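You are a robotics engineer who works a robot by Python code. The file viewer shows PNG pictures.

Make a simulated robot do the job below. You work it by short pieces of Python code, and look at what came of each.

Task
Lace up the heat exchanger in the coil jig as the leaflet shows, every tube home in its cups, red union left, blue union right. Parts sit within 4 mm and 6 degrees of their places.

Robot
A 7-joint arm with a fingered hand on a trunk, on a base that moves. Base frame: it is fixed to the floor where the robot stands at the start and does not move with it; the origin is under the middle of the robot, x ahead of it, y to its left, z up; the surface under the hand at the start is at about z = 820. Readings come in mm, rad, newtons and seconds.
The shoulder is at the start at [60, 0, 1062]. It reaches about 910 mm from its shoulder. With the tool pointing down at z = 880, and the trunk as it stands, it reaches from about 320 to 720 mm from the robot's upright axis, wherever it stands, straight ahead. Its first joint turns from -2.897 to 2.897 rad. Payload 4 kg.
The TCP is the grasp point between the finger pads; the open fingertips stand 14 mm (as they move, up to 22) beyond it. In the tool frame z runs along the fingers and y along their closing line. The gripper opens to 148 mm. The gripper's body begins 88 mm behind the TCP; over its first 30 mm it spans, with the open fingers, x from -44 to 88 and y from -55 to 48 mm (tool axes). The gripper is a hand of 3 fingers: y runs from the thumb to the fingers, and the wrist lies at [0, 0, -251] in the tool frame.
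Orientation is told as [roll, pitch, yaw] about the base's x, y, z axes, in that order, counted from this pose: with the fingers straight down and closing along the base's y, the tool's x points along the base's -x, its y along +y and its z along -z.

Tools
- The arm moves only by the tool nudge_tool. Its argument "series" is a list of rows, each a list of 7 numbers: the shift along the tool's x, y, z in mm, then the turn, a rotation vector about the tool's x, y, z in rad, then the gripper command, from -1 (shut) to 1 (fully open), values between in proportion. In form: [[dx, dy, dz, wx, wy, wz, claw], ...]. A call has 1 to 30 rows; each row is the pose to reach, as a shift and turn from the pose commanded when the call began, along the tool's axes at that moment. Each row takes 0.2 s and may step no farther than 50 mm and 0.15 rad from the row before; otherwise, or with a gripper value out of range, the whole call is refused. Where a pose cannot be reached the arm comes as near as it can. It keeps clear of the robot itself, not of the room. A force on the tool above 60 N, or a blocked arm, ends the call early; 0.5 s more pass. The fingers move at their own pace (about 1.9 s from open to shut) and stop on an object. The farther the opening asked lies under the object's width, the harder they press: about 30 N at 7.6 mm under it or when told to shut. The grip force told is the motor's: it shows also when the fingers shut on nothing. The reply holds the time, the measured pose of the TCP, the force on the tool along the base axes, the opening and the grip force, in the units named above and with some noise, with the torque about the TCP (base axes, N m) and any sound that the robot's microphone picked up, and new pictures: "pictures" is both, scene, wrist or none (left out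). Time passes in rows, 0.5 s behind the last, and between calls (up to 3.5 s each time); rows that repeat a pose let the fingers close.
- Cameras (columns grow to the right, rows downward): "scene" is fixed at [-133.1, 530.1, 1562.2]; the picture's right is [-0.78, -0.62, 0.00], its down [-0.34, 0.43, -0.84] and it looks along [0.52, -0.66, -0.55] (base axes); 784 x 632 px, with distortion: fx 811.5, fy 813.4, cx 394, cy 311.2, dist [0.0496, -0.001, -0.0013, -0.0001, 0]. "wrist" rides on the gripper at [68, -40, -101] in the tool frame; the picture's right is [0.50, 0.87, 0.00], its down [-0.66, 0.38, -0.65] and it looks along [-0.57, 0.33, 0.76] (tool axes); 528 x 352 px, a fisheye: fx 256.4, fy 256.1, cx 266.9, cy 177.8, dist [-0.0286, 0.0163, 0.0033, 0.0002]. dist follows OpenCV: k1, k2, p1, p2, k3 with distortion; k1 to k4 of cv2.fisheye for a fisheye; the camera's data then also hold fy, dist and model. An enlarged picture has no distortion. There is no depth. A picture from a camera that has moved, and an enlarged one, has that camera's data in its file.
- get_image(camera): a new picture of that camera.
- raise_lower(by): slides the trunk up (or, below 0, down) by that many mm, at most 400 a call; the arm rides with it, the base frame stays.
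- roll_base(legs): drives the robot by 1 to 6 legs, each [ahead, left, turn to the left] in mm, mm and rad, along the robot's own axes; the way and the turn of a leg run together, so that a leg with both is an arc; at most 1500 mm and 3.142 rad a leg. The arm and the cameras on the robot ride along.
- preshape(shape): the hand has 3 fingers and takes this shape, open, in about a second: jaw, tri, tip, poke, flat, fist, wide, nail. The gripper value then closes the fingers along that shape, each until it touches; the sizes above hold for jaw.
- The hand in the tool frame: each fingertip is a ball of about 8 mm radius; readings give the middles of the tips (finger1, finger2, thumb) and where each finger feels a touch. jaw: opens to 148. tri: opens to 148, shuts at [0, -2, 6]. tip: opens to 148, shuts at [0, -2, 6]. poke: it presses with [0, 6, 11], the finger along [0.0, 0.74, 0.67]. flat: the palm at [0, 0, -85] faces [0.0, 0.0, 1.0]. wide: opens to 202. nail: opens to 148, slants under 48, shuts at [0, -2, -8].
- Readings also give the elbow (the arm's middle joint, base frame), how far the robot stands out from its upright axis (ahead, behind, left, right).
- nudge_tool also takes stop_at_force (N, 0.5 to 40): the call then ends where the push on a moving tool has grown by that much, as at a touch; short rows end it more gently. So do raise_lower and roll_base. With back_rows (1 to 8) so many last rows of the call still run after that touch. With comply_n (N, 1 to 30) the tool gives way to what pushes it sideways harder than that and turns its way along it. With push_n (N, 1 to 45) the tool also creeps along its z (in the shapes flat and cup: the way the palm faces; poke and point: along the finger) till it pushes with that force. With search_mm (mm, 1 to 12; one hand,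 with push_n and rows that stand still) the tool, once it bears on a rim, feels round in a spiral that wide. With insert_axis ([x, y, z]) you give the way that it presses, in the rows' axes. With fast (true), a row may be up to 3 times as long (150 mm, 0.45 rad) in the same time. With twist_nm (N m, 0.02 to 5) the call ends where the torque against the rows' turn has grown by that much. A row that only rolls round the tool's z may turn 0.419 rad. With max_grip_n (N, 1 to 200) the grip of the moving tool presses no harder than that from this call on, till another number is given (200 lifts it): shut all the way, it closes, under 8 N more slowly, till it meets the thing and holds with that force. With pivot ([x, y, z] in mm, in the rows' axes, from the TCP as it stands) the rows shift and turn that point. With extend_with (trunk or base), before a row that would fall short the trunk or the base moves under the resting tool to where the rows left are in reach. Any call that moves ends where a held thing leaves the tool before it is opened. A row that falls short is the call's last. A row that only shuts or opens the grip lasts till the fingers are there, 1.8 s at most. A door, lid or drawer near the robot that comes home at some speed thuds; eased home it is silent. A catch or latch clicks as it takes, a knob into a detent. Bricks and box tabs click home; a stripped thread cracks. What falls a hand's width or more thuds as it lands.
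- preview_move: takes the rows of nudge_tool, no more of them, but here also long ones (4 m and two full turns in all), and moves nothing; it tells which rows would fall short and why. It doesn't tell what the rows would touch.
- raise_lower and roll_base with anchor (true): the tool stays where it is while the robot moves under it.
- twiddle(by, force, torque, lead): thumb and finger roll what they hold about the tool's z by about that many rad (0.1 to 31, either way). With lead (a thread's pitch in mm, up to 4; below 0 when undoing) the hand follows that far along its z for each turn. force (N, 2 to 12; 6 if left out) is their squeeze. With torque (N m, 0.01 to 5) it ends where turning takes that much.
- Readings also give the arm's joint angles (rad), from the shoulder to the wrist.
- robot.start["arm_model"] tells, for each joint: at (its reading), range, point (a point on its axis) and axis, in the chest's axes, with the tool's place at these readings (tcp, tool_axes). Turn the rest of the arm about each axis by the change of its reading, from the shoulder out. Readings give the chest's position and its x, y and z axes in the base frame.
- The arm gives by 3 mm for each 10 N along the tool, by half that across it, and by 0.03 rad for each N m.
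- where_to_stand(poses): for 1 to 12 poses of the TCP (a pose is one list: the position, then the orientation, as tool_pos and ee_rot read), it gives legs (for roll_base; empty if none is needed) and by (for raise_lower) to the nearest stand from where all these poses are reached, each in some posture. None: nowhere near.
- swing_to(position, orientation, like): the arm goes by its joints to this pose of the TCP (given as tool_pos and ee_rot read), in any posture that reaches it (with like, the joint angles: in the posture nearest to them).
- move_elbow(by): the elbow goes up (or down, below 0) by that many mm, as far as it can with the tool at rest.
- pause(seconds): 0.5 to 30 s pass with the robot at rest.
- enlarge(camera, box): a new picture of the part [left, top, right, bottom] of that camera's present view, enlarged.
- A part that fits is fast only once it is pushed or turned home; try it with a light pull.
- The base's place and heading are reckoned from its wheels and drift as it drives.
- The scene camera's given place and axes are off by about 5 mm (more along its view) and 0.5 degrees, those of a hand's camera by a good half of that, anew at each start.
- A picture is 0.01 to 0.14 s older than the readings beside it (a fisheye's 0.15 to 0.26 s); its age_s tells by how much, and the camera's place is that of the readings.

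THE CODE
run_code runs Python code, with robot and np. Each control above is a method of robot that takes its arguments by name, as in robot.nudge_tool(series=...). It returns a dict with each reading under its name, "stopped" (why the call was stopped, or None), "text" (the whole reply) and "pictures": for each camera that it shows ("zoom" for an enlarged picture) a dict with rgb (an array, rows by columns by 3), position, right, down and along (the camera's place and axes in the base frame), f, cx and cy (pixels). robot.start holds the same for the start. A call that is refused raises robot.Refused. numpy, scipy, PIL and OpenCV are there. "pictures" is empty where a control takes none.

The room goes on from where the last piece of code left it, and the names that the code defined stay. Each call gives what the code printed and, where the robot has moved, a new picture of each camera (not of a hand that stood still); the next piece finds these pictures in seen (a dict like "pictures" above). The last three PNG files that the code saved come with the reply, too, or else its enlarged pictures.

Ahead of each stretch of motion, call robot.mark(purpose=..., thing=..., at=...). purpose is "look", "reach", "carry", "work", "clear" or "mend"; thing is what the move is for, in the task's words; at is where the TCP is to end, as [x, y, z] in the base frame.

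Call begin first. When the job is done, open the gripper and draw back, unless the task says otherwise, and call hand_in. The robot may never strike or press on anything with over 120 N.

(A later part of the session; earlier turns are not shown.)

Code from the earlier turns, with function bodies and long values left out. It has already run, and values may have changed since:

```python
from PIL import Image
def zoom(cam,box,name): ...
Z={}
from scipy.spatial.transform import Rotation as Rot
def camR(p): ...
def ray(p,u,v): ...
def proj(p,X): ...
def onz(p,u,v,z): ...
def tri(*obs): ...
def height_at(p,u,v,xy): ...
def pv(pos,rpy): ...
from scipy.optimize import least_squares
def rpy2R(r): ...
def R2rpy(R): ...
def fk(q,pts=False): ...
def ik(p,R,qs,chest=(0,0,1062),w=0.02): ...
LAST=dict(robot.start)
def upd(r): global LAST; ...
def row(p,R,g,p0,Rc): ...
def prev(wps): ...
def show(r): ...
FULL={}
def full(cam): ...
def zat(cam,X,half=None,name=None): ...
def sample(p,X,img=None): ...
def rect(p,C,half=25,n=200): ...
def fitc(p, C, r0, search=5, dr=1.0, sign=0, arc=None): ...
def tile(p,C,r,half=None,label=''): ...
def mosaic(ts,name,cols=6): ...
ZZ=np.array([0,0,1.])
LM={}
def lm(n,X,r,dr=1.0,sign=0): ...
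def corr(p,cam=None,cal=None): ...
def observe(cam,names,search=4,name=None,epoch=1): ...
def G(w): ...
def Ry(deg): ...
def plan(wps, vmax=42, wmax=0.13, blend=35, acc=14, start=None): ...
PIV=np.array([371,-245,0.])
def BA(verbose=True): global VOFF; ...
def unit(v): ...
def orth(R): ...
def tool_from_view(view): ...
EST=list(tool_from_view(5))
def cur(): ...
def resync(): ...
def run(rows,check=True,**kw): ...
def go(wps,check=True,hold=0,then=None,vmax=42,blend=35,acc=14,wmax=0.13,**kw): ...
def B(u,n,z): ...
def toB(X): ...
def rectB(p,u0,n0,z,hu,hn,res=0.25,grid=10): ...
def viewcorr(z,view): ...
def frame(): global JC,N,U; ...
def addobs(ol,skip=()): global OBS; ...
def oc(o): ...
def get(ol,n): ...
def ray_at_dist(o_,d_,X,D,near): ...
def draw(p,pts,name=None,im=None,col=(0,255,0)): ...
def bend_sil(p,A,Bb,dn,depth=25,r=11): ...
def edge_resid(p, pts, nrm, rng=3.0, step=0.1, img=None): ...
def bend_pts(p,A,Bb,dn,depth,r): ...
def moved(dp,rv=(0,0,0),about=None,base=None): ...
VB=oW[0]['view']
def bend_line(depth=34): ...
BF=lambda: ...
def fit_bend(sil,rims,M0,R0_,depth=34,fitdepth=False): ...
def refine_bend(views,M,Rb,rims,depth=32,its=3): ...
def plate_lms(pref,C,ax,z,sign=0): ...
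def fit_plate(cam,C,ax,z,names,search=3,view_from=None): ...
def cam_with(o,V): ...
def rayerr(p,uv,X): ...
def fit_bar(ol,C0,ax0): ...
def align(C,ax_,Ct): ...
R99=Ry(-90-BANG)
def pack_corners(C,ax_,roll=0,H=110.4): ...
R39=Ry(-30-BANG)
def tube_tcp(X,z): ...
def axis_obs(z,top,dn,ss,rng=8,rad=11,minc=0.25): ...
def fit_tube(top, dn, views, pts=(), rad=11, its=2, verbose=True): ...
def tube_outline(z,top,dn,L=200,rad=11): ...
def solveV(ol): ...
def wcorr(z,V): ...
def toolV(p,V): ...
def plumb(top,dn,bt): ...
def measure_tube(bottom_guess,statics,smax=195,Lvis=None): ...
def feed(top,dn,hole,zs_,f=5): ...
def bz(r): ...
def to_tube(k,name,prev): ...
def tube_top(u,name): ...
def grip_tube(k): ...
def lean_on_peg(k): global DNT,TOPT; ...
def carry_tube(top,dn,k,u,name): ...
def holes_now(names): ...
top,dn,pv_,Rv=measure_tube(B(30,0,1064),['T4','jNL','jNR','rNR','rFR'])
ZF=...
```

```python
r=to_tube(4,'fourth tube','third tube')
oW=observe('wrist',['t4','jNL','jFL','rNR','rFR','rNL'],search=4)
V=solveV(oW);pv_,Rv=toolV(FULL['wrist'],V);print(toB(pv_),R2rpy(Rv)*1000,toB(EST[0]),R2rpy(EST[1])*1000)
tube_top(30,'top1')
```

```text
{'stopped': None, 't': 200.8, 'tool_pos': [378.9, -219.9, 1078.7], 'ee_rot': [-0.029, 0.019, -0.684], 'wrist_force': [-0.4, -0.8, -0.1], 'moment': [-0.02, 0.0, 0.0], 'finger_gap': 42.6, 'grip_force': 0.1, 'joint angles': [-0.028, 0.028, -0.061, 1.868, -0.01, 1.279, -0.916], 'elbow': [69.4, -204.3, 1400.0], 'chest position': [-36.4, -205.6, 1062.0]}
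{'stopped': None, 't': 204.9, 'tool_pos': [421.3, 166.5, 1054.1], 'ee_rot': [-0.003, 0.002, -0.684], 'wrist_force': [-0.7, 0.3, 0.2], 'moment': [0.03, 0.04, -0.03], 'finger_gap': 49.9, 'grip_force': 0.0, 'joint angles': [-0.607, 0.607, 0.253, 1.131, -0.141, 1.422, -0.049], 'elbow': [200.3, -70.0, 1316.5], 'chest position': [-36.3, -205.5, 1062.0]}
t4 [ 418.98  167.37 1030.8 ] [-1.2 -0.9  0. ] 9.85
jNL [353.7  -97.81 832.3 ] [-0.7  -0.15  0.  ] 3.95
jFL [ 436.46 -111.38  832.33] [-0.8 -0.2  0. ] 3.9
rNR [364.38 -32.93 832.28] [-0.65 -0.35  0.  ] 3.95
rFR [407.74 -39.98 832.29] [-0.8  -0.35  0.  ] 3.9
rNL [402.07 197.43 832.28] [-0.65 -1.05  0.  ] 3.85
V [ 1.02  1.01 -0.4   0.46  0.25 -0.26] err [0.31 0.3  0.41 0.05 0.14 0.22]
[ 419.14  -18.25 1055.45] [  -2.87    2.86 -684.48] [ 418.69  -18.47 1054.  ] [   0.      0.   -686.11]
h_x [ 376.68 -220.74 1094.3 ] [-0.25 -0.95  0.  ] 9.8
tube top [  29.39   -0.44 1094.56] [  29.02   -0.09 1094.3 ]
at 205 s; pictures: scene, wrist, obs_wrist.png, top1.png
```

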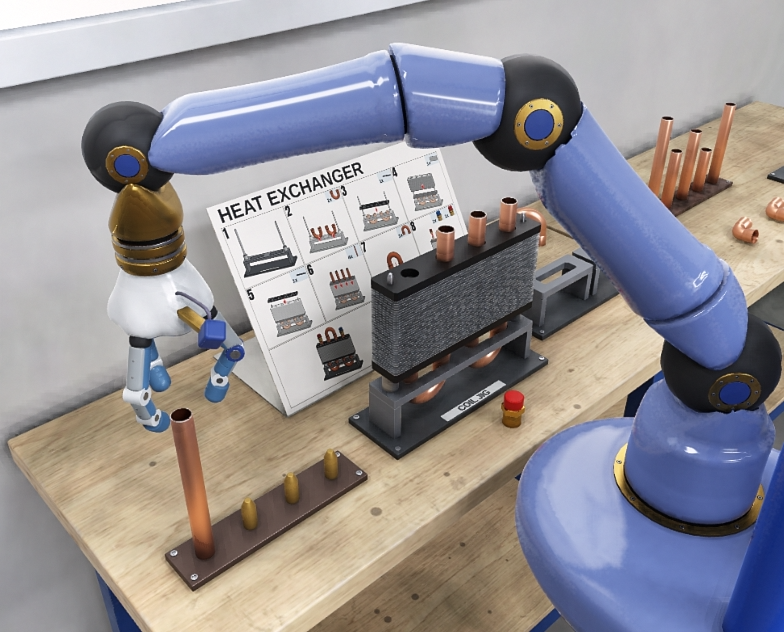

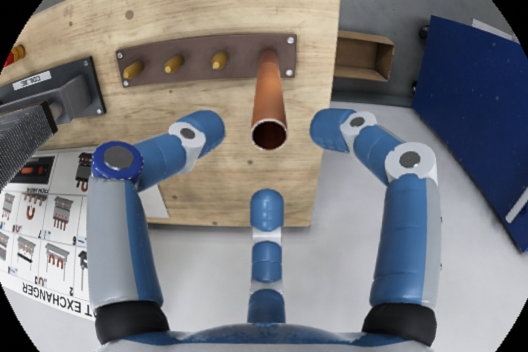

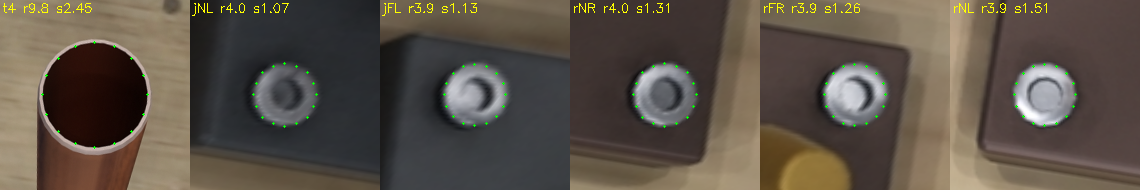

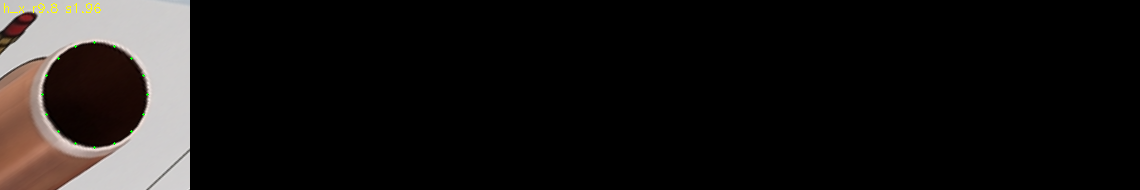

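```python
GC=np.array([2.0,-0.5,0])
grip_tube(4)
top,dn=lean_on_peg(4)
X=holes_now(['T4'])
```

```text
{'stopped': None, 't': 208.7, 'tool_pos': [422.8, 167.0, 1018.5], 'ee_rot': [-0.002, 0.003, -0.689], 'wrist_force': [0.7, -0.6, 0.4], 'moment': [-0.02, 0.02, -0.01], 'finger_gap': 18.8, 'grip_force': 10.9, 'joint angles': [-0.604, 0.621, 0.248, 1.223, -0.145, 1.316, -0.038], 'elbow': [201.7, -71.4, 1315.6], 'chest position': [-36.3, -205.4, 1062.0]}
[[13.9, 8.5, 6.7], [-11.9, 6.5, 5.1], [0.1, -16.6, 5.8]] [[10.9, 5.3, 6.4], [-8.1, 4.4, 4.7], [0.8, -12.3, 4.8]] [-0.11, 0.41, 0.1]
h_t [ 419.68  167.72 1031.09] [-2.7 -1.9  0. ] 9.85
jNL [354.95 -97.06 832.3 ] [0.55 0.6  0.  ] 3.95
jFL [ 437.76 -110.38  832.33] [0.5 0.8 0. ] 3.95
rNR [365.53 -32.08 832.28] [0.5 0.5 0. ] 3.95
rFR [408.94 -39.03 832.29] [0.4 0.6 0. ] 3.95
rNL [402.87 198.48 832.28] [0.15 0.   0.  ] 3.85
V [ 0.06  0.15 -0.59  0.05 -1.08  0.67] err [0.32 0.44 0.07 0.23 0.26]
n 19 med|e| 0.01 rad 10.9
n 19 med|e| 0.03 rad 10.98
pts [ 0.01 -0.04 -0.2  -0.  ]
top [ 419.23  -19.84 1030.58] bottom [419.53 -18.75 830.58]
[  1.58  -1.76 -12.45] [ -1.31   1.01 199.99]
T4 [ 386.58 -160.43 1054.91] [-0.4  0.   0. ] 11.5
[array([90.14, -0.07])]
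at 209 s; pictures: scene, wrist, obs_wrist.png, obs_scene.png
```

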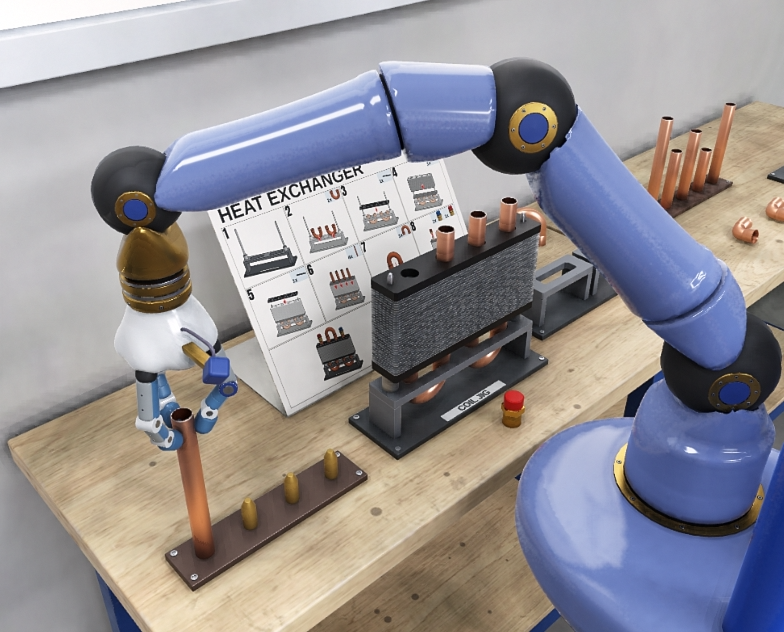

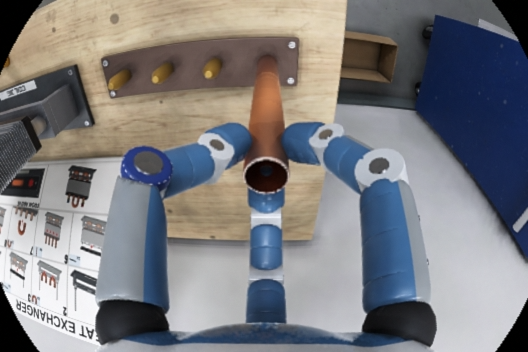

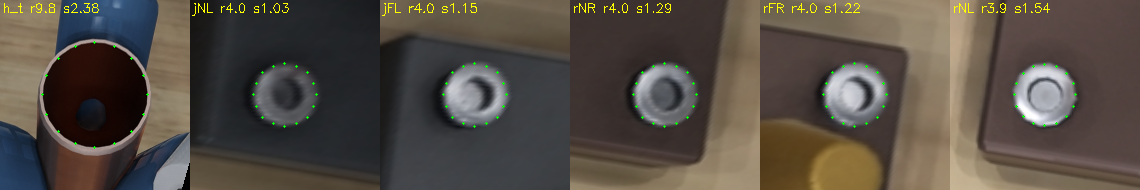

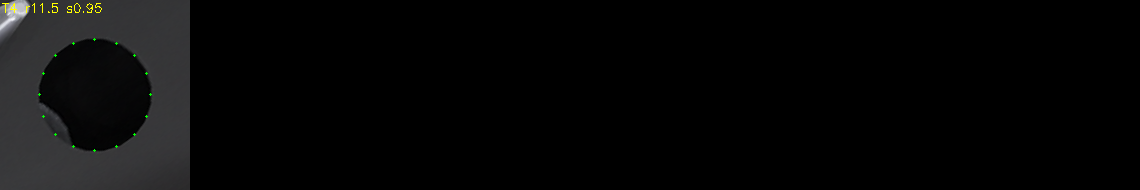

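```python
def tops_now(ks):
    for k in ks: lm(f'u{k}',B(-150+60*k,0,1094.55),9.9,0.3,1)
    ol=observe('scene',[f'u{k}' for k in ks],search=3,name='tops')
    for o in ol: LM[o['n']]['X']=onz(*oc(o),1094.55);print(o['n'],toB(LM[o['n']]['X']))
    return ol
tops_now([1,2,3])
r=carry_tube(top,dn,4,91,'fourth tube')
top,dn,pv_,Rv=measure_tube(B(90,0,1064),['u1','u2','u3','jNL','jNR','rNR','rFR'])
```

```text
u1 [ 357.98 -338.06 1094.55] [0.45 0.15 0.  ] 9.75
u2 [ 367.93 -279.   1094.55] [0.7 0.  0. ] 9.75
u3 [ 376.43 -220.34 1094.55] [-0.5  -0.55  0.  ] 9.8
u1 [ -89.78    0.42 1094.55]
u2 [ -29.89    0.69 1094.55]
u3 [  29.38   -0.4  1094.55]
{'stopped': None, 't': 213.4, 'tool_pos': [385.3, -162.4, 1251.2], 'ee_rot': [-0.004, 0.005, -0.691], 'wrist_force': [0.3, -0.3, -0.9], 'moment': [-0.02, 0.0, 0.02], 'finger_gap': 19.3, 'grip_force': 16.7, 'joint angles': [-0.052, 0.061, 0.072, 1.3, -0.003, 1.787, -0.757], 'elbow': [81.4, -201.2, 1398.2], 'chest position': [-36.3, -205.6, 1062.0]}
[[14.7, 7.8, 6.4], [-11.7, 5.7, 4.8], [-0.1, -16.6, 5.0]] [[11.7, 5.4, 4.0], [-6.6, 3.4, 4.8], [1.1, -12.3, 5.2]] [0.18, -0.09, -1.27]
h_t [ 383.17 -161.28 1261.33] [-0.7   0.35  0.  ] 10.1
u1 [ 357.53 -337.91 1094.55] [-0.45  0.15  0.  ] 9.7
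u2 [ 367.53 -278.75 1094.55] [-0.4   0.25  0.  ] 9.75
u3 [ 376.13 -220.19 1094.55] [-0.3   0.15  0.  ] 9.8
jNL [354.8  -98.46 832.3 ] [ 0.4 -0.8  0. ] 3.9
jNR [ 307.16 -388.34  832.3 ] [ 0.3  -0.65  0.  ] 4.0
rNR [365.53 -33.43 832.28] [ 0.5  -0.85  0.  ] 3.85
rFR [408.89 -40.53 832.29] [ 0.35 -0.9   0.  ] 3.9
V [-0.57  1.14 -0.09  2.57  2.25  0.64] err [0.55 0.6  0.35 0.29 0.71 0.34 0.11]
n 22 med|e| 0.04 rad 10.85
n 21 med|e| 0.04 rad 10.73
pts [ 0.    0.02  0.1  -0.  ]
top [  88.46   -2.85 1262.1 ] bottom [  87.52    0.4  1062.13]
tool [  88.96    0.2  1249.48] [  -2.49    6.3  -690.32] EST [  90.22    1.65 1250.53] top in tool [  2.47  -1.99 -12.6 ] [ -4.54   1.32 199.94]
at 213 s; pictures: scene, wrist, tops.png, obs_wrist.png, tube.png
```

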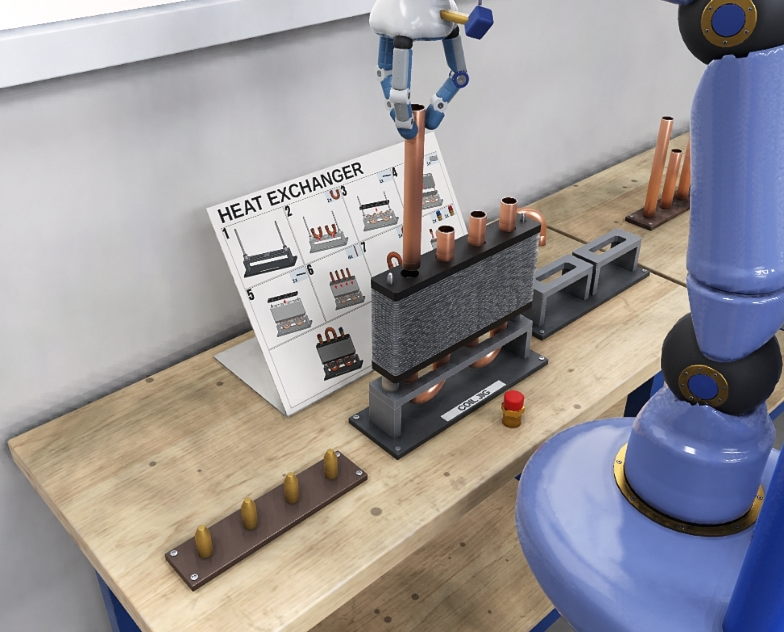

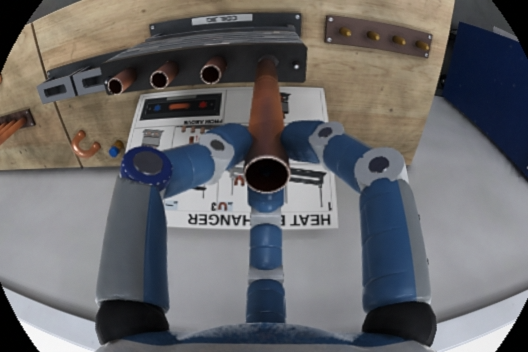

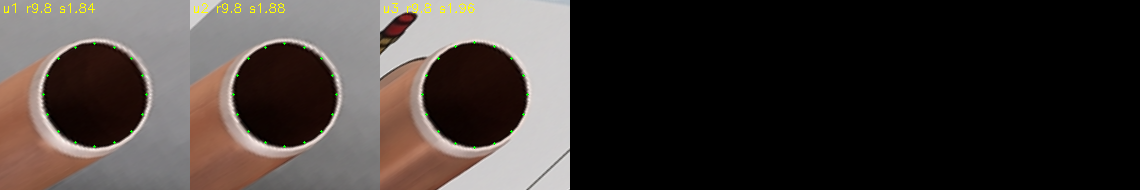

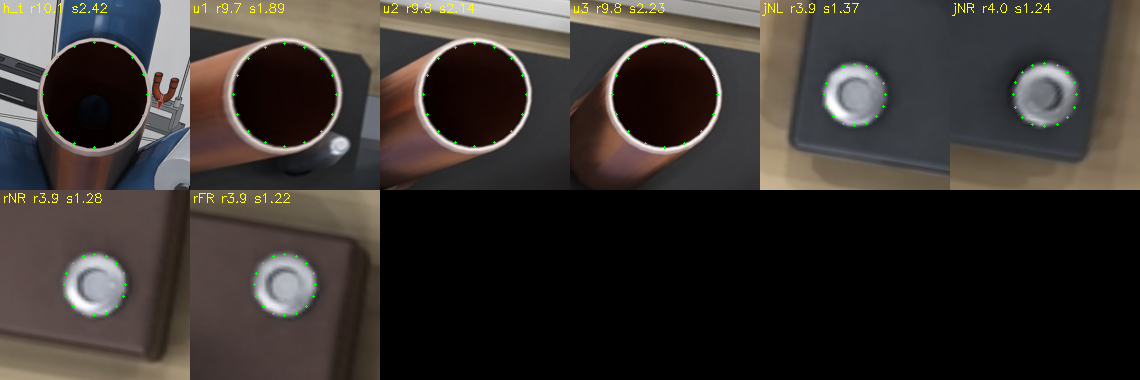

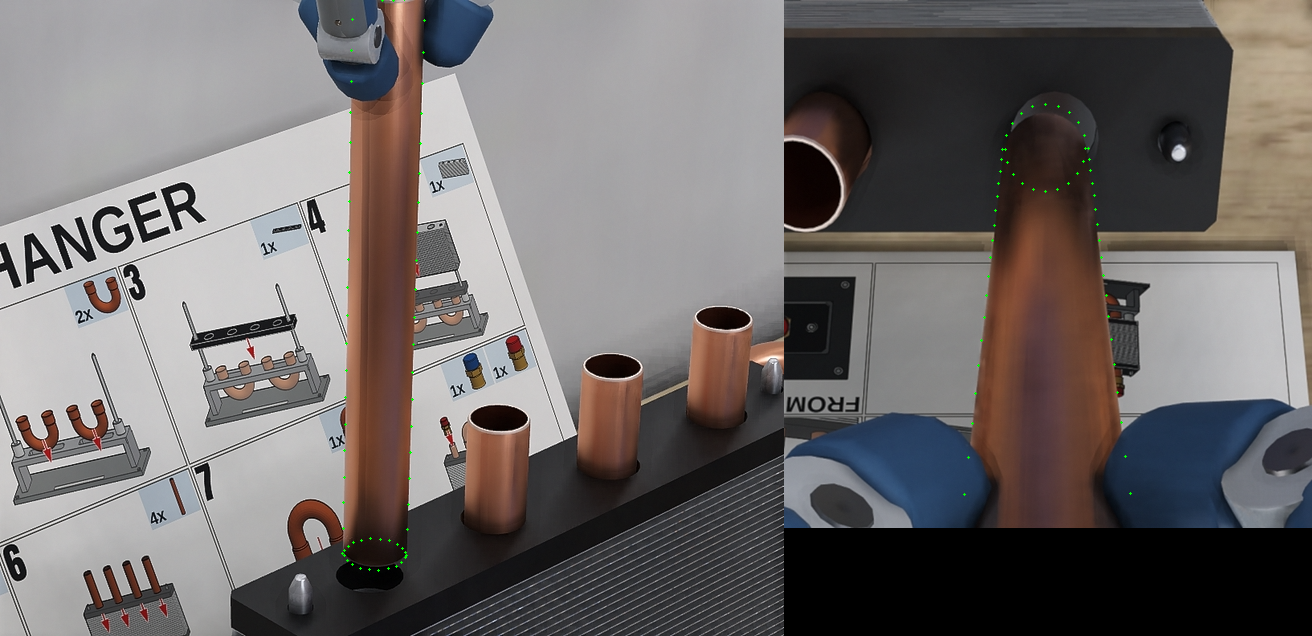

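```python
r=upd(robot.pause(seconds=0.5));show(r)
top,dn,pv_,Rv=measure_tube(B(90,0,1064),['u1','u2','u3','jNL','jNR','rNR','rFR'])
```

```text
{'stopped': None, 't': 213.9, 'tool_pos': [385.3, -162.4, 1251.2], 'ee_rot': [-0.004, 0.005, -0.691], 'wrist_force': [-0.4, 0.7, -0.6], 'moment': [-0.02, 0.02, 0.0], 'finger_gap': 19.6, 'grip_force': 16.6, 'joint angles': [-0.052, 0.061, 0.072, 1.3, -0.002, 1.787, -0.757], 'elbow': [81.4, -201.2, 1398.2], 'chest position': [-36.3, -205.6, 1062.0]}
h_t [ 383.37 -161.21 1261.33] [-0.5  0.4  0. ] 10.05
u1 [ 357.53 -337.86 1094.55] [-0.45  0.2   0.  ] 9.7
u2 [ 367.53 -278.75 1094.55] [-0.4   0.25  0.  ] 9.75
u3 [ 376.13 -220.14 1094.55] [-0.3  0.2  0. ] 9.8
jNL [354.8  -98.46 832.3 ] [ 0.4 -0.8  0. ] 3.9
jNR [ 307.16 -388.34  832.3 ] [ 0.3  -0.65  0.  ] 4.0
rNR [365.48 -33.43 832.28] [ 0.45 -0.85  0.  ] 3.85
rFR [408.84 -40.48 832.29] [ 0.3  -0.85  0.  ] 3.85
V [-0.61  1.15 -0.08  2.55  2.22  0.77] err [0.59 0.46 0.47 0.38 0.72 0.25 0.19]
n 22 med|e| 0.04 rad 10.9
n 21 med|e| 0.02 rad 10.93
pts [ 0.01  0.02  0.16 -0.  ]
top [  88.53   -2.66 1262.1 ] bottom [  86.26    0.96 1062.14]
tool [  88.93    0.2  1249.48] [  -2.37    6.44 -690.44] EST [  90.22    1.65 1250.53] top in tool [  2.35  -1.82 -12.6 ] [ -5.56   0.34 199.92]
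at 214 s; pictures: scene, wrist, obs_wrist.png, tube.png
```

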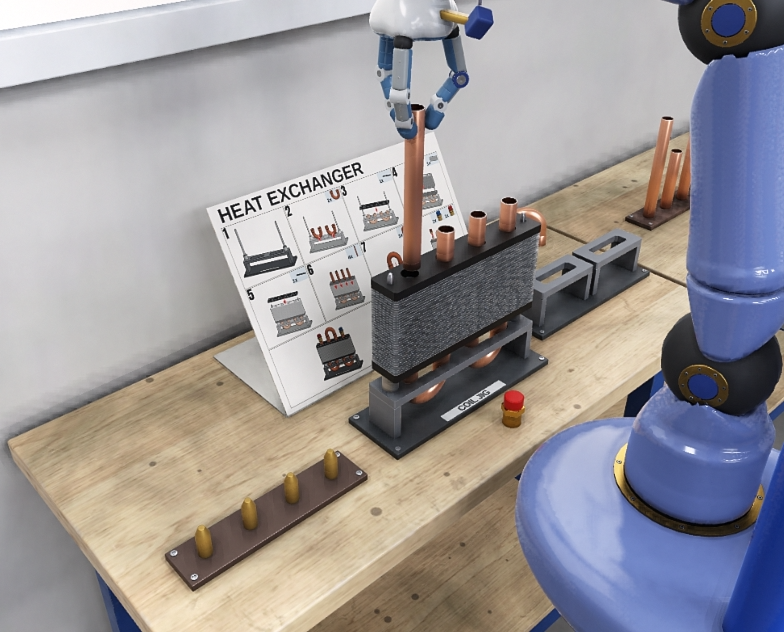

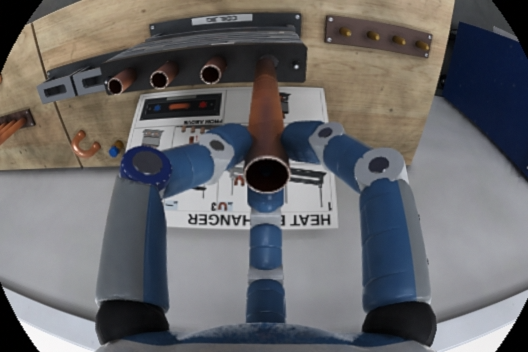

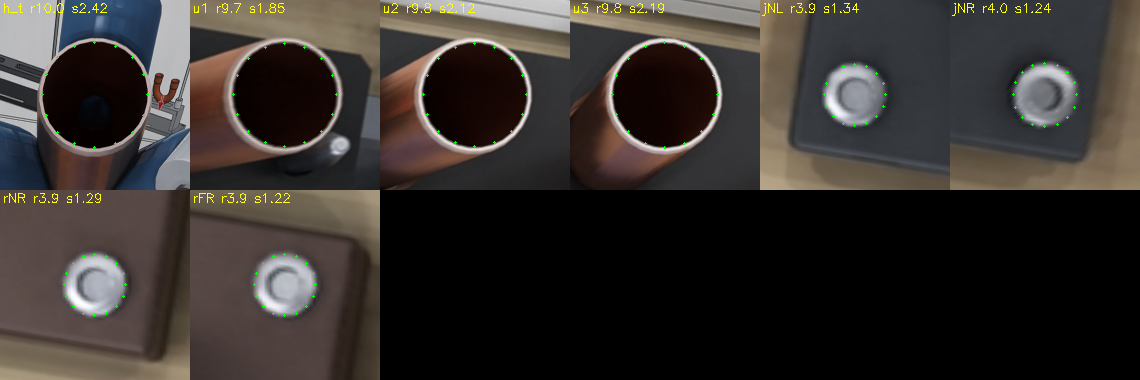

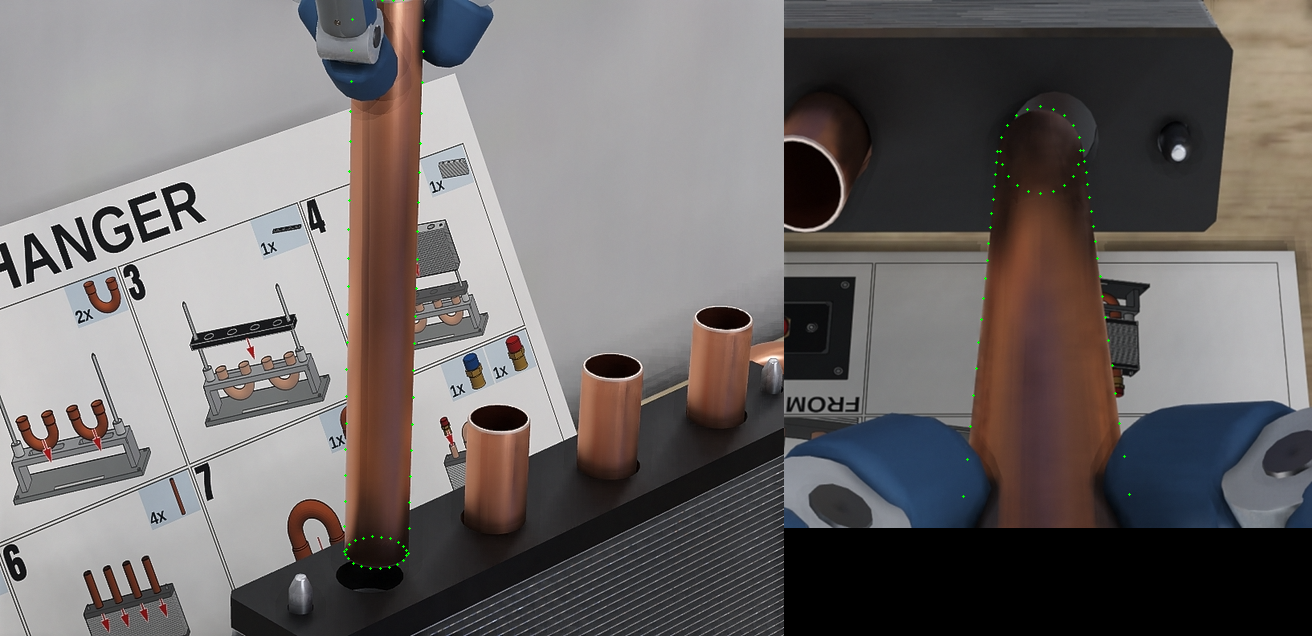

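```python
dn=unit(B(86.9,1.6,1062.1)-top)
EST[0],EST[1]=pv_,Rv;TOPT=Rv.T@(top-pv_);DNT=Rv.T@dn
ZF=[1061,1059.5,1058,1056.5,1055,1053.5,1051,1047,1044,1041,1036,1025,995,965,945,937,933,929,924,919,914,910,905,901,898,896,894,892,890,888.5]
r=feed(top,dn,B(90.1,0.0,0),ZF,f=7)
```

```text
{'stopped': "stopped in row 30: the force on the tool changed by as much as was asked; the commanded pose now lies on the row's line, as far along as the tool got", 't': 223.4, 'tool_pos': [389.8, -160.5, 1081.5], 'ee_rot': [-0.009, 0.023, -0.69], 'wrist_force': [-0.3, -0.5, 0.7], 'moment': [0.0, 0.0, -0.01], 'finger_gap': 18.9, 'grip_force': 16.0, 'joint angles': [-0.049, 0.054, 0.068, 1.831, 0.009, 1.279, -0.766], 'elbow': [76.6, -201.1, 1399.8], 'chest position': [-36.5, -205.6, 1061.9]}

[[14.7, 7.7, 4.8], [-12.8, 7.0, 4.8], [-0.1, -16.6, 5.0]] [[10.6, 5.4, 4.5], [-6.5, 4.5, 4.8], [1.2, -11.4, 4.2]]
bottom z about 894.1717832337604
at 223 s; pictures: scene, wrist
```

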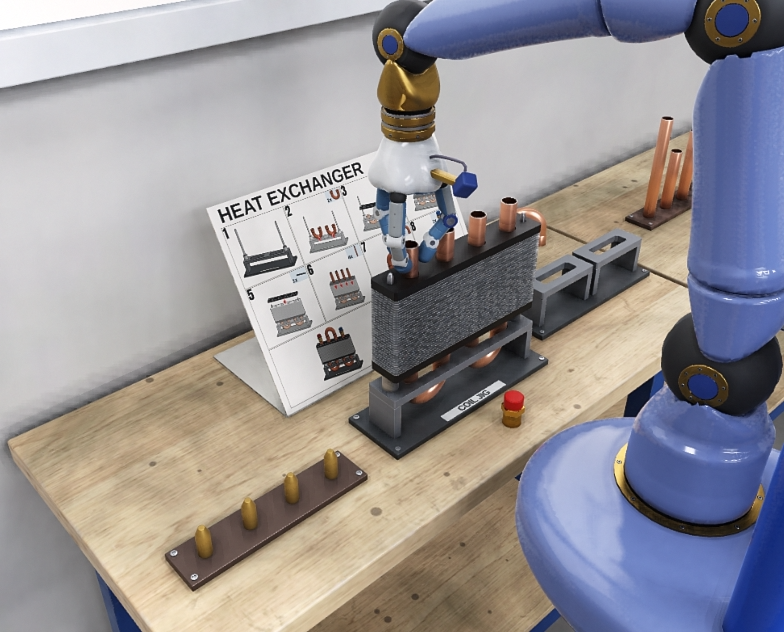

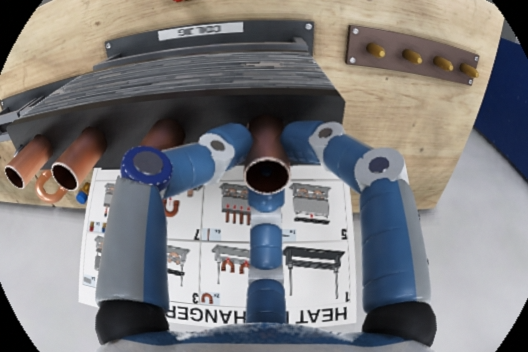

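```python
zs1=corr(Z['s1'],'scene');zt=viewcorr(Z['top_w'],VB)
ZT=LM['pa']['X'][2]-12;print('table',ZT)
sil=[(zs1,*a) for a in [(33,185),(42,140),(75,97),(135,71),(195,90),(232,130),(246,185),(90,190),(100,155),(175,145),(190,185)]]
def bend_pose(x): 
    a=np.array([np.cos(x[2]),np.sin(x[2]),0]);return np.array([x[0],x[1],ZT]),np.array([a,np.cross(-ZZ,a),-ZZ]).T
def res(x):
    M,R=bend_pose(x);L=bend_line(32)@R.T+M;out=[]
    for p,u,v in sil:
        o,d=ray(p,u,v);D=L-o;out.append(np.linalg.norm(D-np.outer(D@d,d),axis=1).min()-11)
    return out
r_=least_squares(res,[531,-706,0.69],loss='soft_l1',f_scale=0.5);print(r_.x,r_.fun)
MT,RT=bend_pose(r_.x);print(toB(MT),np.degrees(r_.x[2]))
a=draw(zs1,bend_sil(zs1,MT+30*RT[:,0],MT-30*RT[:,0],ZZ,32));b=draw(zt,bend_sil(zt,MT+30*RT[:,0],MT-30*RT[:,0],ZZ,32))
Image.fromarray(np.hstack([a[:528,:400],b])).save('s1.png')
zb=viewcorr(Z['blue_w'],VB);ze=corr(Z['b'],'scene')
cb,rb,s_=fitc(zb,(567,-606,865.1),11.5,8,1);cb2,rb2,s2=fitc(ze,(567,-606,865.1),11.5,8,1);print(toB(cb),rb,toB(cb2),rb2)
mosaic([tile(zb,cb,rb),tile(ze,cb2,rb2)],'s2')
print('back edge',toB(onz(zb,100,286,ZT)),toB(onz(zb,450,286,ZT)))
zw_=corr(zat('scene',[B(-321,330,850)],half=120));Image.fromarray(zw_['rgb']).save('s3.png')
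```

```text
table 820.7622754252048
[ 524.98 -702.48    3.5 ] [ 0.12 -0.69 -0.85  1.49  0.02 -1.25 -1.22 -0.21  1.3  -0.9   0.17]
[-422.4   224.15  820.76] 200.73502400077618
[-320.85  251.56  865.1 ] 12.45 [-321.35  251.59  865.1 ] 12.6
back edge [-349.74  327.92  820.76] [-241.25  327.19  820.76]
at 223 s; pictures: s1.png, s2.png, s3.png
```

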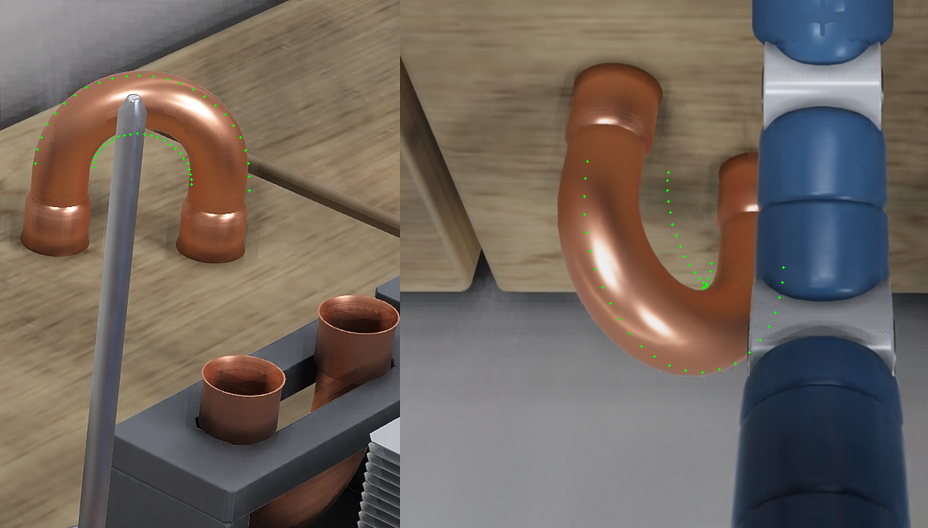

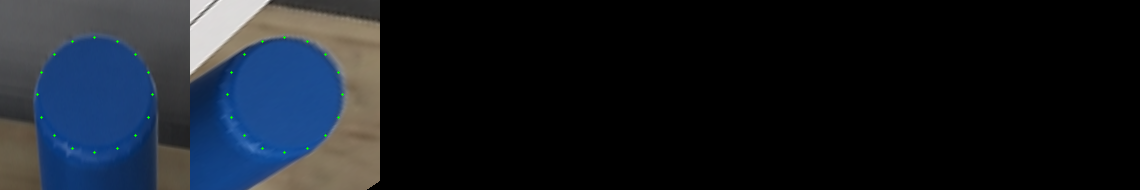

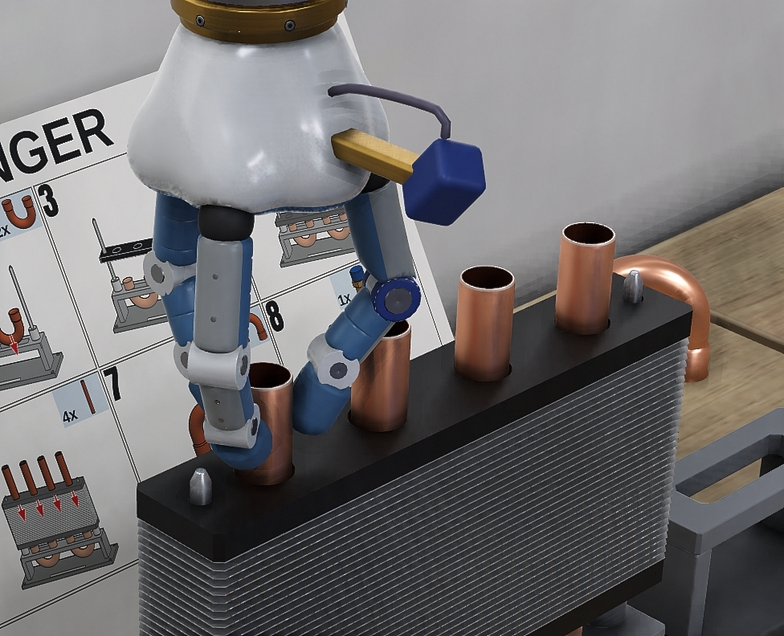

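```python
sil=[(zs1,*a) for a in [(33,185),(42,140),(75,97),(135,71),(195,90),(232,130),(246,185),(90,190),(100,155),(175,145),(185,185)]]+[(zt,*a) for a in [(166,155),(158,215),(182,305),(240,360),(295,376),(241,190),(255,250),(285,285),(320,235)]]
feet=[(zs1,55,255),(zs1,22,238),(zs1,211,262),(zs1,245,247),(zs1,177,243),(zt,212,63),(zt,345,152)]
def res(x):
    M,R=bend_pose(x);L=bend_line(32)@R.T+M;out=[]
    for p,u,v in sil:
        o,d=ray(p,u,v);D=L-o;out.append(np.linalg.norm(D-np.outer(D@d,d),axis=1).min()-11)
    for p,u,v in feet:
        X=onz(p,u,v,ZT);out.append(min(np.linalg.norm(X-M-s*30*R[:,0]) for s in(1,-1))-13.2)
    return out
r_=least_squares(res,[531,-706,0.69],loss='soft_l1',f_scale=0.5,x_scale=[1,1,0.03]);print(r_.x,r_.fun)
MT,RT=bend_pose(r_.x);print(toB(MT),np.degrees(r_.x[2]));AT=r_.x[2]
a=draw(zs1,bend_sil(zs1,MT+30*RT[:,0],MT-30*RT[:,0],ZZ,32));b=draw(zt,bend_sil(zt,MT+30*RT[:,0],MT-30*RT[:,0],ZZ,32))
Image.fromarray(np.hstack([a[:528,:400],b])).save('s1.png')
lm('blue',(cb+cb2)/2,12,1)
RTb=Ry(np.degrees(AT)-180)
for b_ in [(-77,-452),(-72,-425)]:
    ch=(b_[0],b_[1],1062)
    for nm,pos,R_ in [('top',MT+[0,0,65],RTb),('top hi',MT+[0,0,160],RTb),('blue',LM['blue']['X'],R99),('blue hi',LM['blue']['X']+[0,0,150],R99),('jig',B(0,0,1200),R99),('u4',B(90,0,1180),R39),('red',LM['red']['X'],R39)]:
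        q,er=ik(pos,R_,np.array([0.1,0.6,0.0,1.3,0,1.2,0]),chest=ch);print(b_,nm,round(er,1),q)
```

```text
[ 527.8  -706.27    0.58] [-0.76 -1.32 -1.39 -0.18 -2.66 -3.14 -0.36  0.63  1.78  1.85  1.32 -0.2  -0.3   0.41 -0.2   0.17  0.47  0.32 -0.26  0.05 -1.19 -0.46 -1.07  0.15 -0.19 -0.67 -0.04]
[-425.68  227.54  820.76] 33.31449747733798
(-77, -452) top 0.0 [ 0.35  0.93 -0.18  1.06  0.16  1.16  0.47]
(-77, -452) top hi 0.0 [ 0.36  0.85 -0.17  0.91  0.13  1.38  0.49]
(-77, -452) blue 0.0 [ 0.25  0.97 -0.01  1.05  0.01  1.12 -0.1 ]
(-77, -452) blue hi 0.0 [ 0.25  0.87 -0.02  0.77  0.01  1.5  -0.1 ]
(-77, -452) jig 0.0 [-0.34  0.26  0.18  1.2  -0.05  1.68  0.68]
(-77, -452) u4 0.0 [-0.46  0.47  0.29  0.96 -0.13  1.72 -0.18]
(-77, -452) red 0.0 [-0.31  0.36  0.34  2.22 -0.21  0.59 -0.07]
(-72, -425) top 0.0 [ 0.4   0.96 -0.17  1.01  0.15  1.18  0.43]
(-72, -425) top hi 0.0 [ 0.41  0.89 -0.16  0.85  0.13  1.41  0.45]
(-72, -425) blue 0.0 [ 0.3   0.98 -0.01  1.03  0.01  1.13 -0.15]
(-72, -425) blue hi 0.0 [ 0.3   0.88 -0.02  0.74  0.01  1.51 -0.15]
(-72, -425) jig 0.0 [-0.28  0.21  0.19  1.28 -0.04  1.66  0.63]
(-72, -425) u4 0.0 [-0.39  0.4   0.31  1.08 -0.12  1.68 -0.22]
(-72, -425) red 0.0 [-0.25  0.32  0.34  2.29 -0.2   0.56 -0.14]
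at 223 s; pictures: s1.png
```

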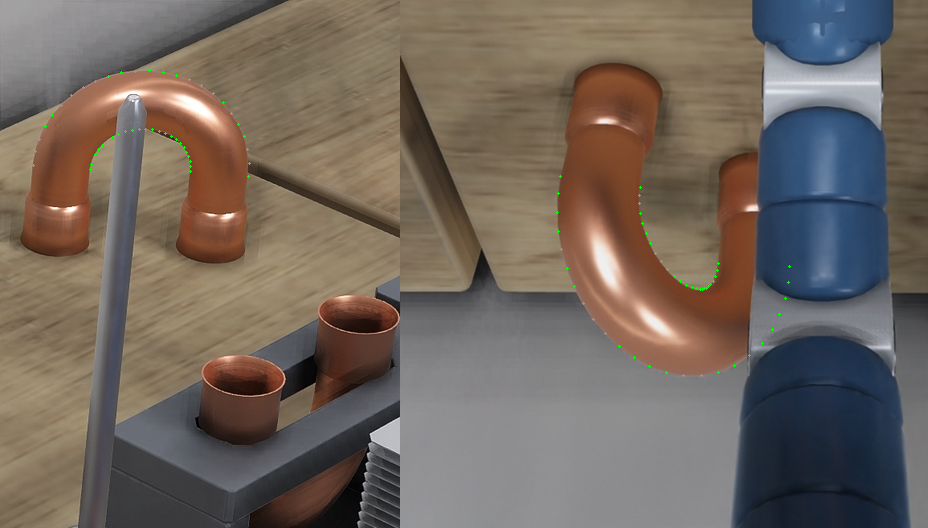

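```python
p0,Rc=cur()
robot.mark(purpose='clear',thing='fourth tube',at=list(p0+[0,0,55]))
run([[0,0,0,0,0,0,G(42)]],check=False)
r=go([(p0+[0,0,58],Rc,G(46))],vmax=25,acc=10)
robot.mark(purpose='reach',thing='top return bend',at=list(MT+[0,0,64]))
r=upd(robot.roll_base(legs=[[-43,-247,0]]));print(r['text']);resync()
```

```text
{'stopped': None, 't': 224.9, 'tool_pos': [389.9, -160.3, 1081.0], 'ee_rot': [-0.009, 0.023, -0.69], 'wrist_force': [-0.3, 0.5, 0.9], 'moment': [0.01, 0.01, -0.02], 'finger_gap': 41.9, 'grip_force': 0.0, 'joint angles': [-0.049, 0.054, 0.07, 1.831, 0.009, 1.279, -0.766], 'elbow': [76.6, -201.1, 1399.8], 'chest position': [-36.3, -205.6, 1062.0]}
{'stopped': None, 't': 226.2, 'tool_pos': [389.6, -159.2, 1139.2], 'ee_rot': [-0.008, 0.023, -0.69], 'wrist_force': [1.0, 0.1, 0.2], 'moment': [0.03, -0.01, 0.01], 'finger_gap': 45.4, 'grip_force': 0.1, 'joint angles': [-0.047, 0.033, 0.068, 1.677, 0.01, 1.452, -0.766], 'elbow': [73.7, -202.2, 1398.4], 'chest position': [-36.5, -205.6, 1062.0]}
t: 228.5
tool_pos: [343.9, -409.7, 1139.6]
ee_rot: [-0.008, 0.025, -0.692]
wrist_force: [0.6, -0.6, 0.3]
moment: [-0.01, 0.01, 0.0]
finger_gap: 45.4
grip_force: 0.0
shape: jaw
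fingertips: [[27.9, 15.2, 5.6], [-26.2, 14.3, 6.4], [-0.2, -30.6, 6.7]]
joint angles: [-0.047, 0.035, 0.068, 1.677, 0.01, 1.452, -0.766]
elbow: [28.3, -444.0, 1399.9]
trunk travel left (down, up): [-498.0, 92.0]
robot x, y, heading: [-80.5, -448.9, -0.007]
stands out: [496.0, 313.0, 310.0, 285.0]
chest position: [-80.8, -453.3, 1063.0]
chest axes: [[1.0, -0.0039, 0.0], [0.0039, 1.0, 0.0002], [0.0, -0.0002, 1.0]]
at 229 s; pictures: scene, wrist
```

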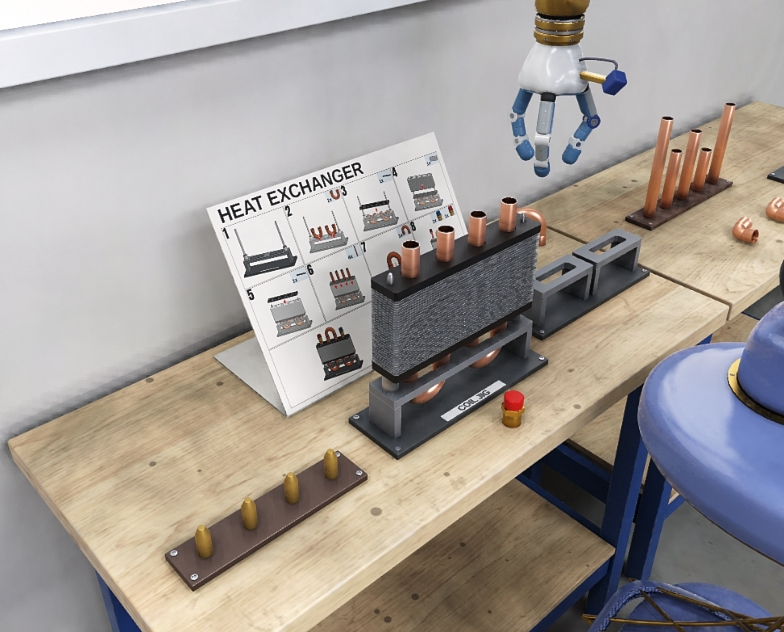

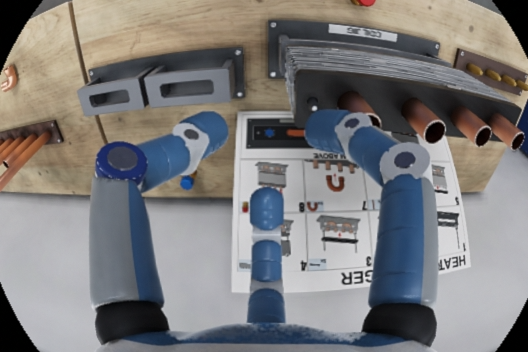

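```python
ODO=np.zeros(3)
def odoR(): return Rot.from_rotvec([0,0,ODO[2]]).as_matrix()
def odoP(X): return odoR()@(np.array(X,float)-PIV)+PIV+[ODO[0],ODO[1],0]
def fixodo(p):
    q=dict(p);q['position']=odoP(p['position'])
    for k in('right','down','along'): q[k]=odoR()@np.array(p[k])
    return q
def full(cam):
    p=robot.get_image(camera=cam)['pictures'][cam];FULL[cam]=fixodo(p) if cam=='wrist' else p; return FULL[cam]
_zat0=zat
def zat(cam,X,half=None,name=None):
    z=_zat0(cam,X,half,name);return fixodo(z) if cam=='wrist' else z
def resync():
    EST[0]=odoP(LAST['tool_pos']);EST[1]=odoR()@rpy2R(LAST['ee_rot'])
tops_now([1,2,3,4])
oW=observe('wrist',['jNL','jNR','jFR','sN','sNR','rNR','xa','u2','u3','u4','blue'],search=8)
```

```text
u1 [ 357.93 -338.06 1094.55] [0.4  0.15 0.  ] 9.8
u2 [ 367.93 -279.   1094.55] [0.7 0.  0. ] 9.8
u3 [ 376.43 -220.24 1094.55] [-0.5  -0.45  0.  ] 9.8
u4 [ 386.08 -160.98 1094.55] [-0.55 -0.4   0.  ] 9.8
u1 [ -89.79    0.37 1094.55]
u2 [ -29.89    0.69 1094.55]
u3 [  29.48   -0.42 1094.55]
u4 [  89.52   -0.48 1094.55]
jNL [ 353.2  -102.01  832.3 ] [-1.2  -4.35  0.  ] 3.9
jNR [ 305.71 -391.39  832.3 ] [-1.15 -3.7   0.  ] 3.9
jFR [ 388.39 -404.97  832.3 ] [-1.4 -3.9  0. ] 3.9
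sN [ 340.88 -453.71  832.27] [-1.3  -3.55  0.  ] 3.9
sNR [ 294.9  -733.18  832.25] [-1.55 -2.75  0.  ] 3.95
rNR [363.53 -37.18 832.28] [-1.5 -4.6  0. ] 4.1
xa [ 405.02 -919.89  831.63] [-2.55 -1.95  0.  ] 4.0
u2 [ 365.88 -282.65 1094.55] [-2.05 -3.65  0.  ] 9.75
u3 [ 374.38 -224.24 1094.55] [-2.05 -4.    0.  ] 9.65
u4 [ 383.98 -165.33 1094.55] [-2.1  -4.35  0.  ] 9.7
blue [ 565.47 -610.1   865.1 ] [-2.95 -3.15  0.  ] 13.1
at 229 s; pictures: tops.png, obs_wrist.png
```

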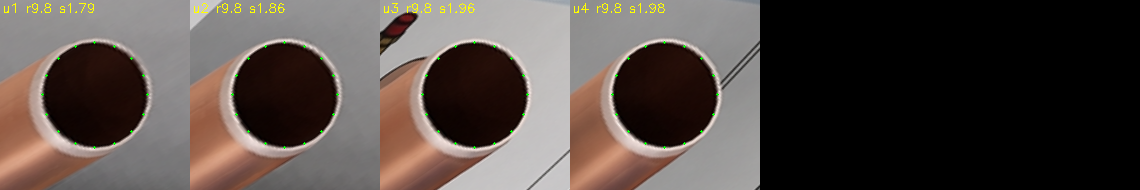

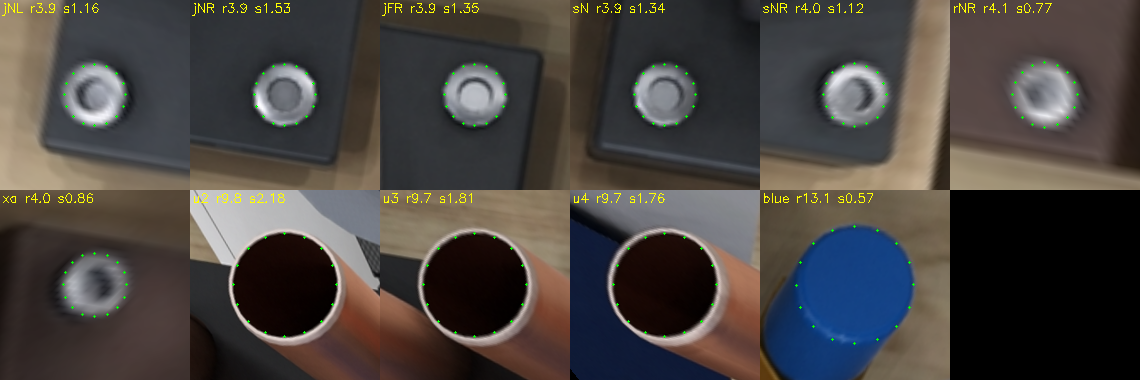

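```python
ODO[:]=[1.6,3.7,0]
oW=observe('wrist',['jNL','jNR','jFR','sN','sNR','u2','u3','u4'],search=3)
V=solveV(oW);pv_,Rv=toolV(FULL['wrist'],V);resync();print(toB(pv_),toB(EST[0]));EST[0],EST[1]=pv_,Rv
tb=MT+RTb@[0,7,0];tb[2]=884
r=go([(B(-330,90,1090),Ry(-100),G(56)),(tb+[0,0,95],RTb,G(62)),(tb+[0,0,40],RTb,G(62))],vmax=38,acc=9,blend=25,hold=3)
print(r['fingertips'])
```

```text
jNL [354.85 -98.26 832.3 ] [ 0.45 -0.6   0.  ] 3.9
jNR [ 307.26 -387.64  832.3 ] [0.4  0.05 0.  ] 3.9
jFR [ 390.19 -401.17  832.3 ] [ 0.4 -0.1  0. ] 3.95
sN [ 342.48 -450.06  832.27] [0.3 0.1 0. ] 3.9
sNR [ 296.5  -729.48  832.25] [0.05 0.95 0.  ] 3.95
u2 [ 367.43 -278.95 1094.55] [-0.5   0.05  0.  ] 9.75
u3 [ 375.98 -220.54 1094.55] [-0.45 -0.3   0.  ] 9.65
u4 [ 385.63 -161.63 1094.55] [-0.45 -0.65  0.  ] 9.7
V [-0.39  0.94 -0.11  2.57  0.81 -0.41] err [0.83 0.51 1.12 0.43 1.91 1.17 0.3  0.26]
[-157.65    0.12 1137.73] [-158.84   -0.91 1139.6 ]
{'stopped': None, 't': 233.2, 'tool_pos': [529.4, -716.9, 925.9], 'ee_rot': [0.003, -0.002, -2.557], 'wrist_force': [0.6, 0.2, -0.1], 'moment': [0.0, 0.03, 0.0], 'finger_gap': 60.0, 'grip_force': 0.0, 'joint angles': [0.307, 0.934, -0.3, 0.956, 0.248, 1.279, 0.421], 'elbow': [254.0, -551.0, 1233.7], 'chest position': [-80.6, -452.8, 1063.0]}
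[[33.1, 18.7, 6.7], [-33.2, 19.1, 5.9], [0.4, -38.0, 5.6]]
at 233 s; pictures: scene, wrist, obs_wrist.png
```

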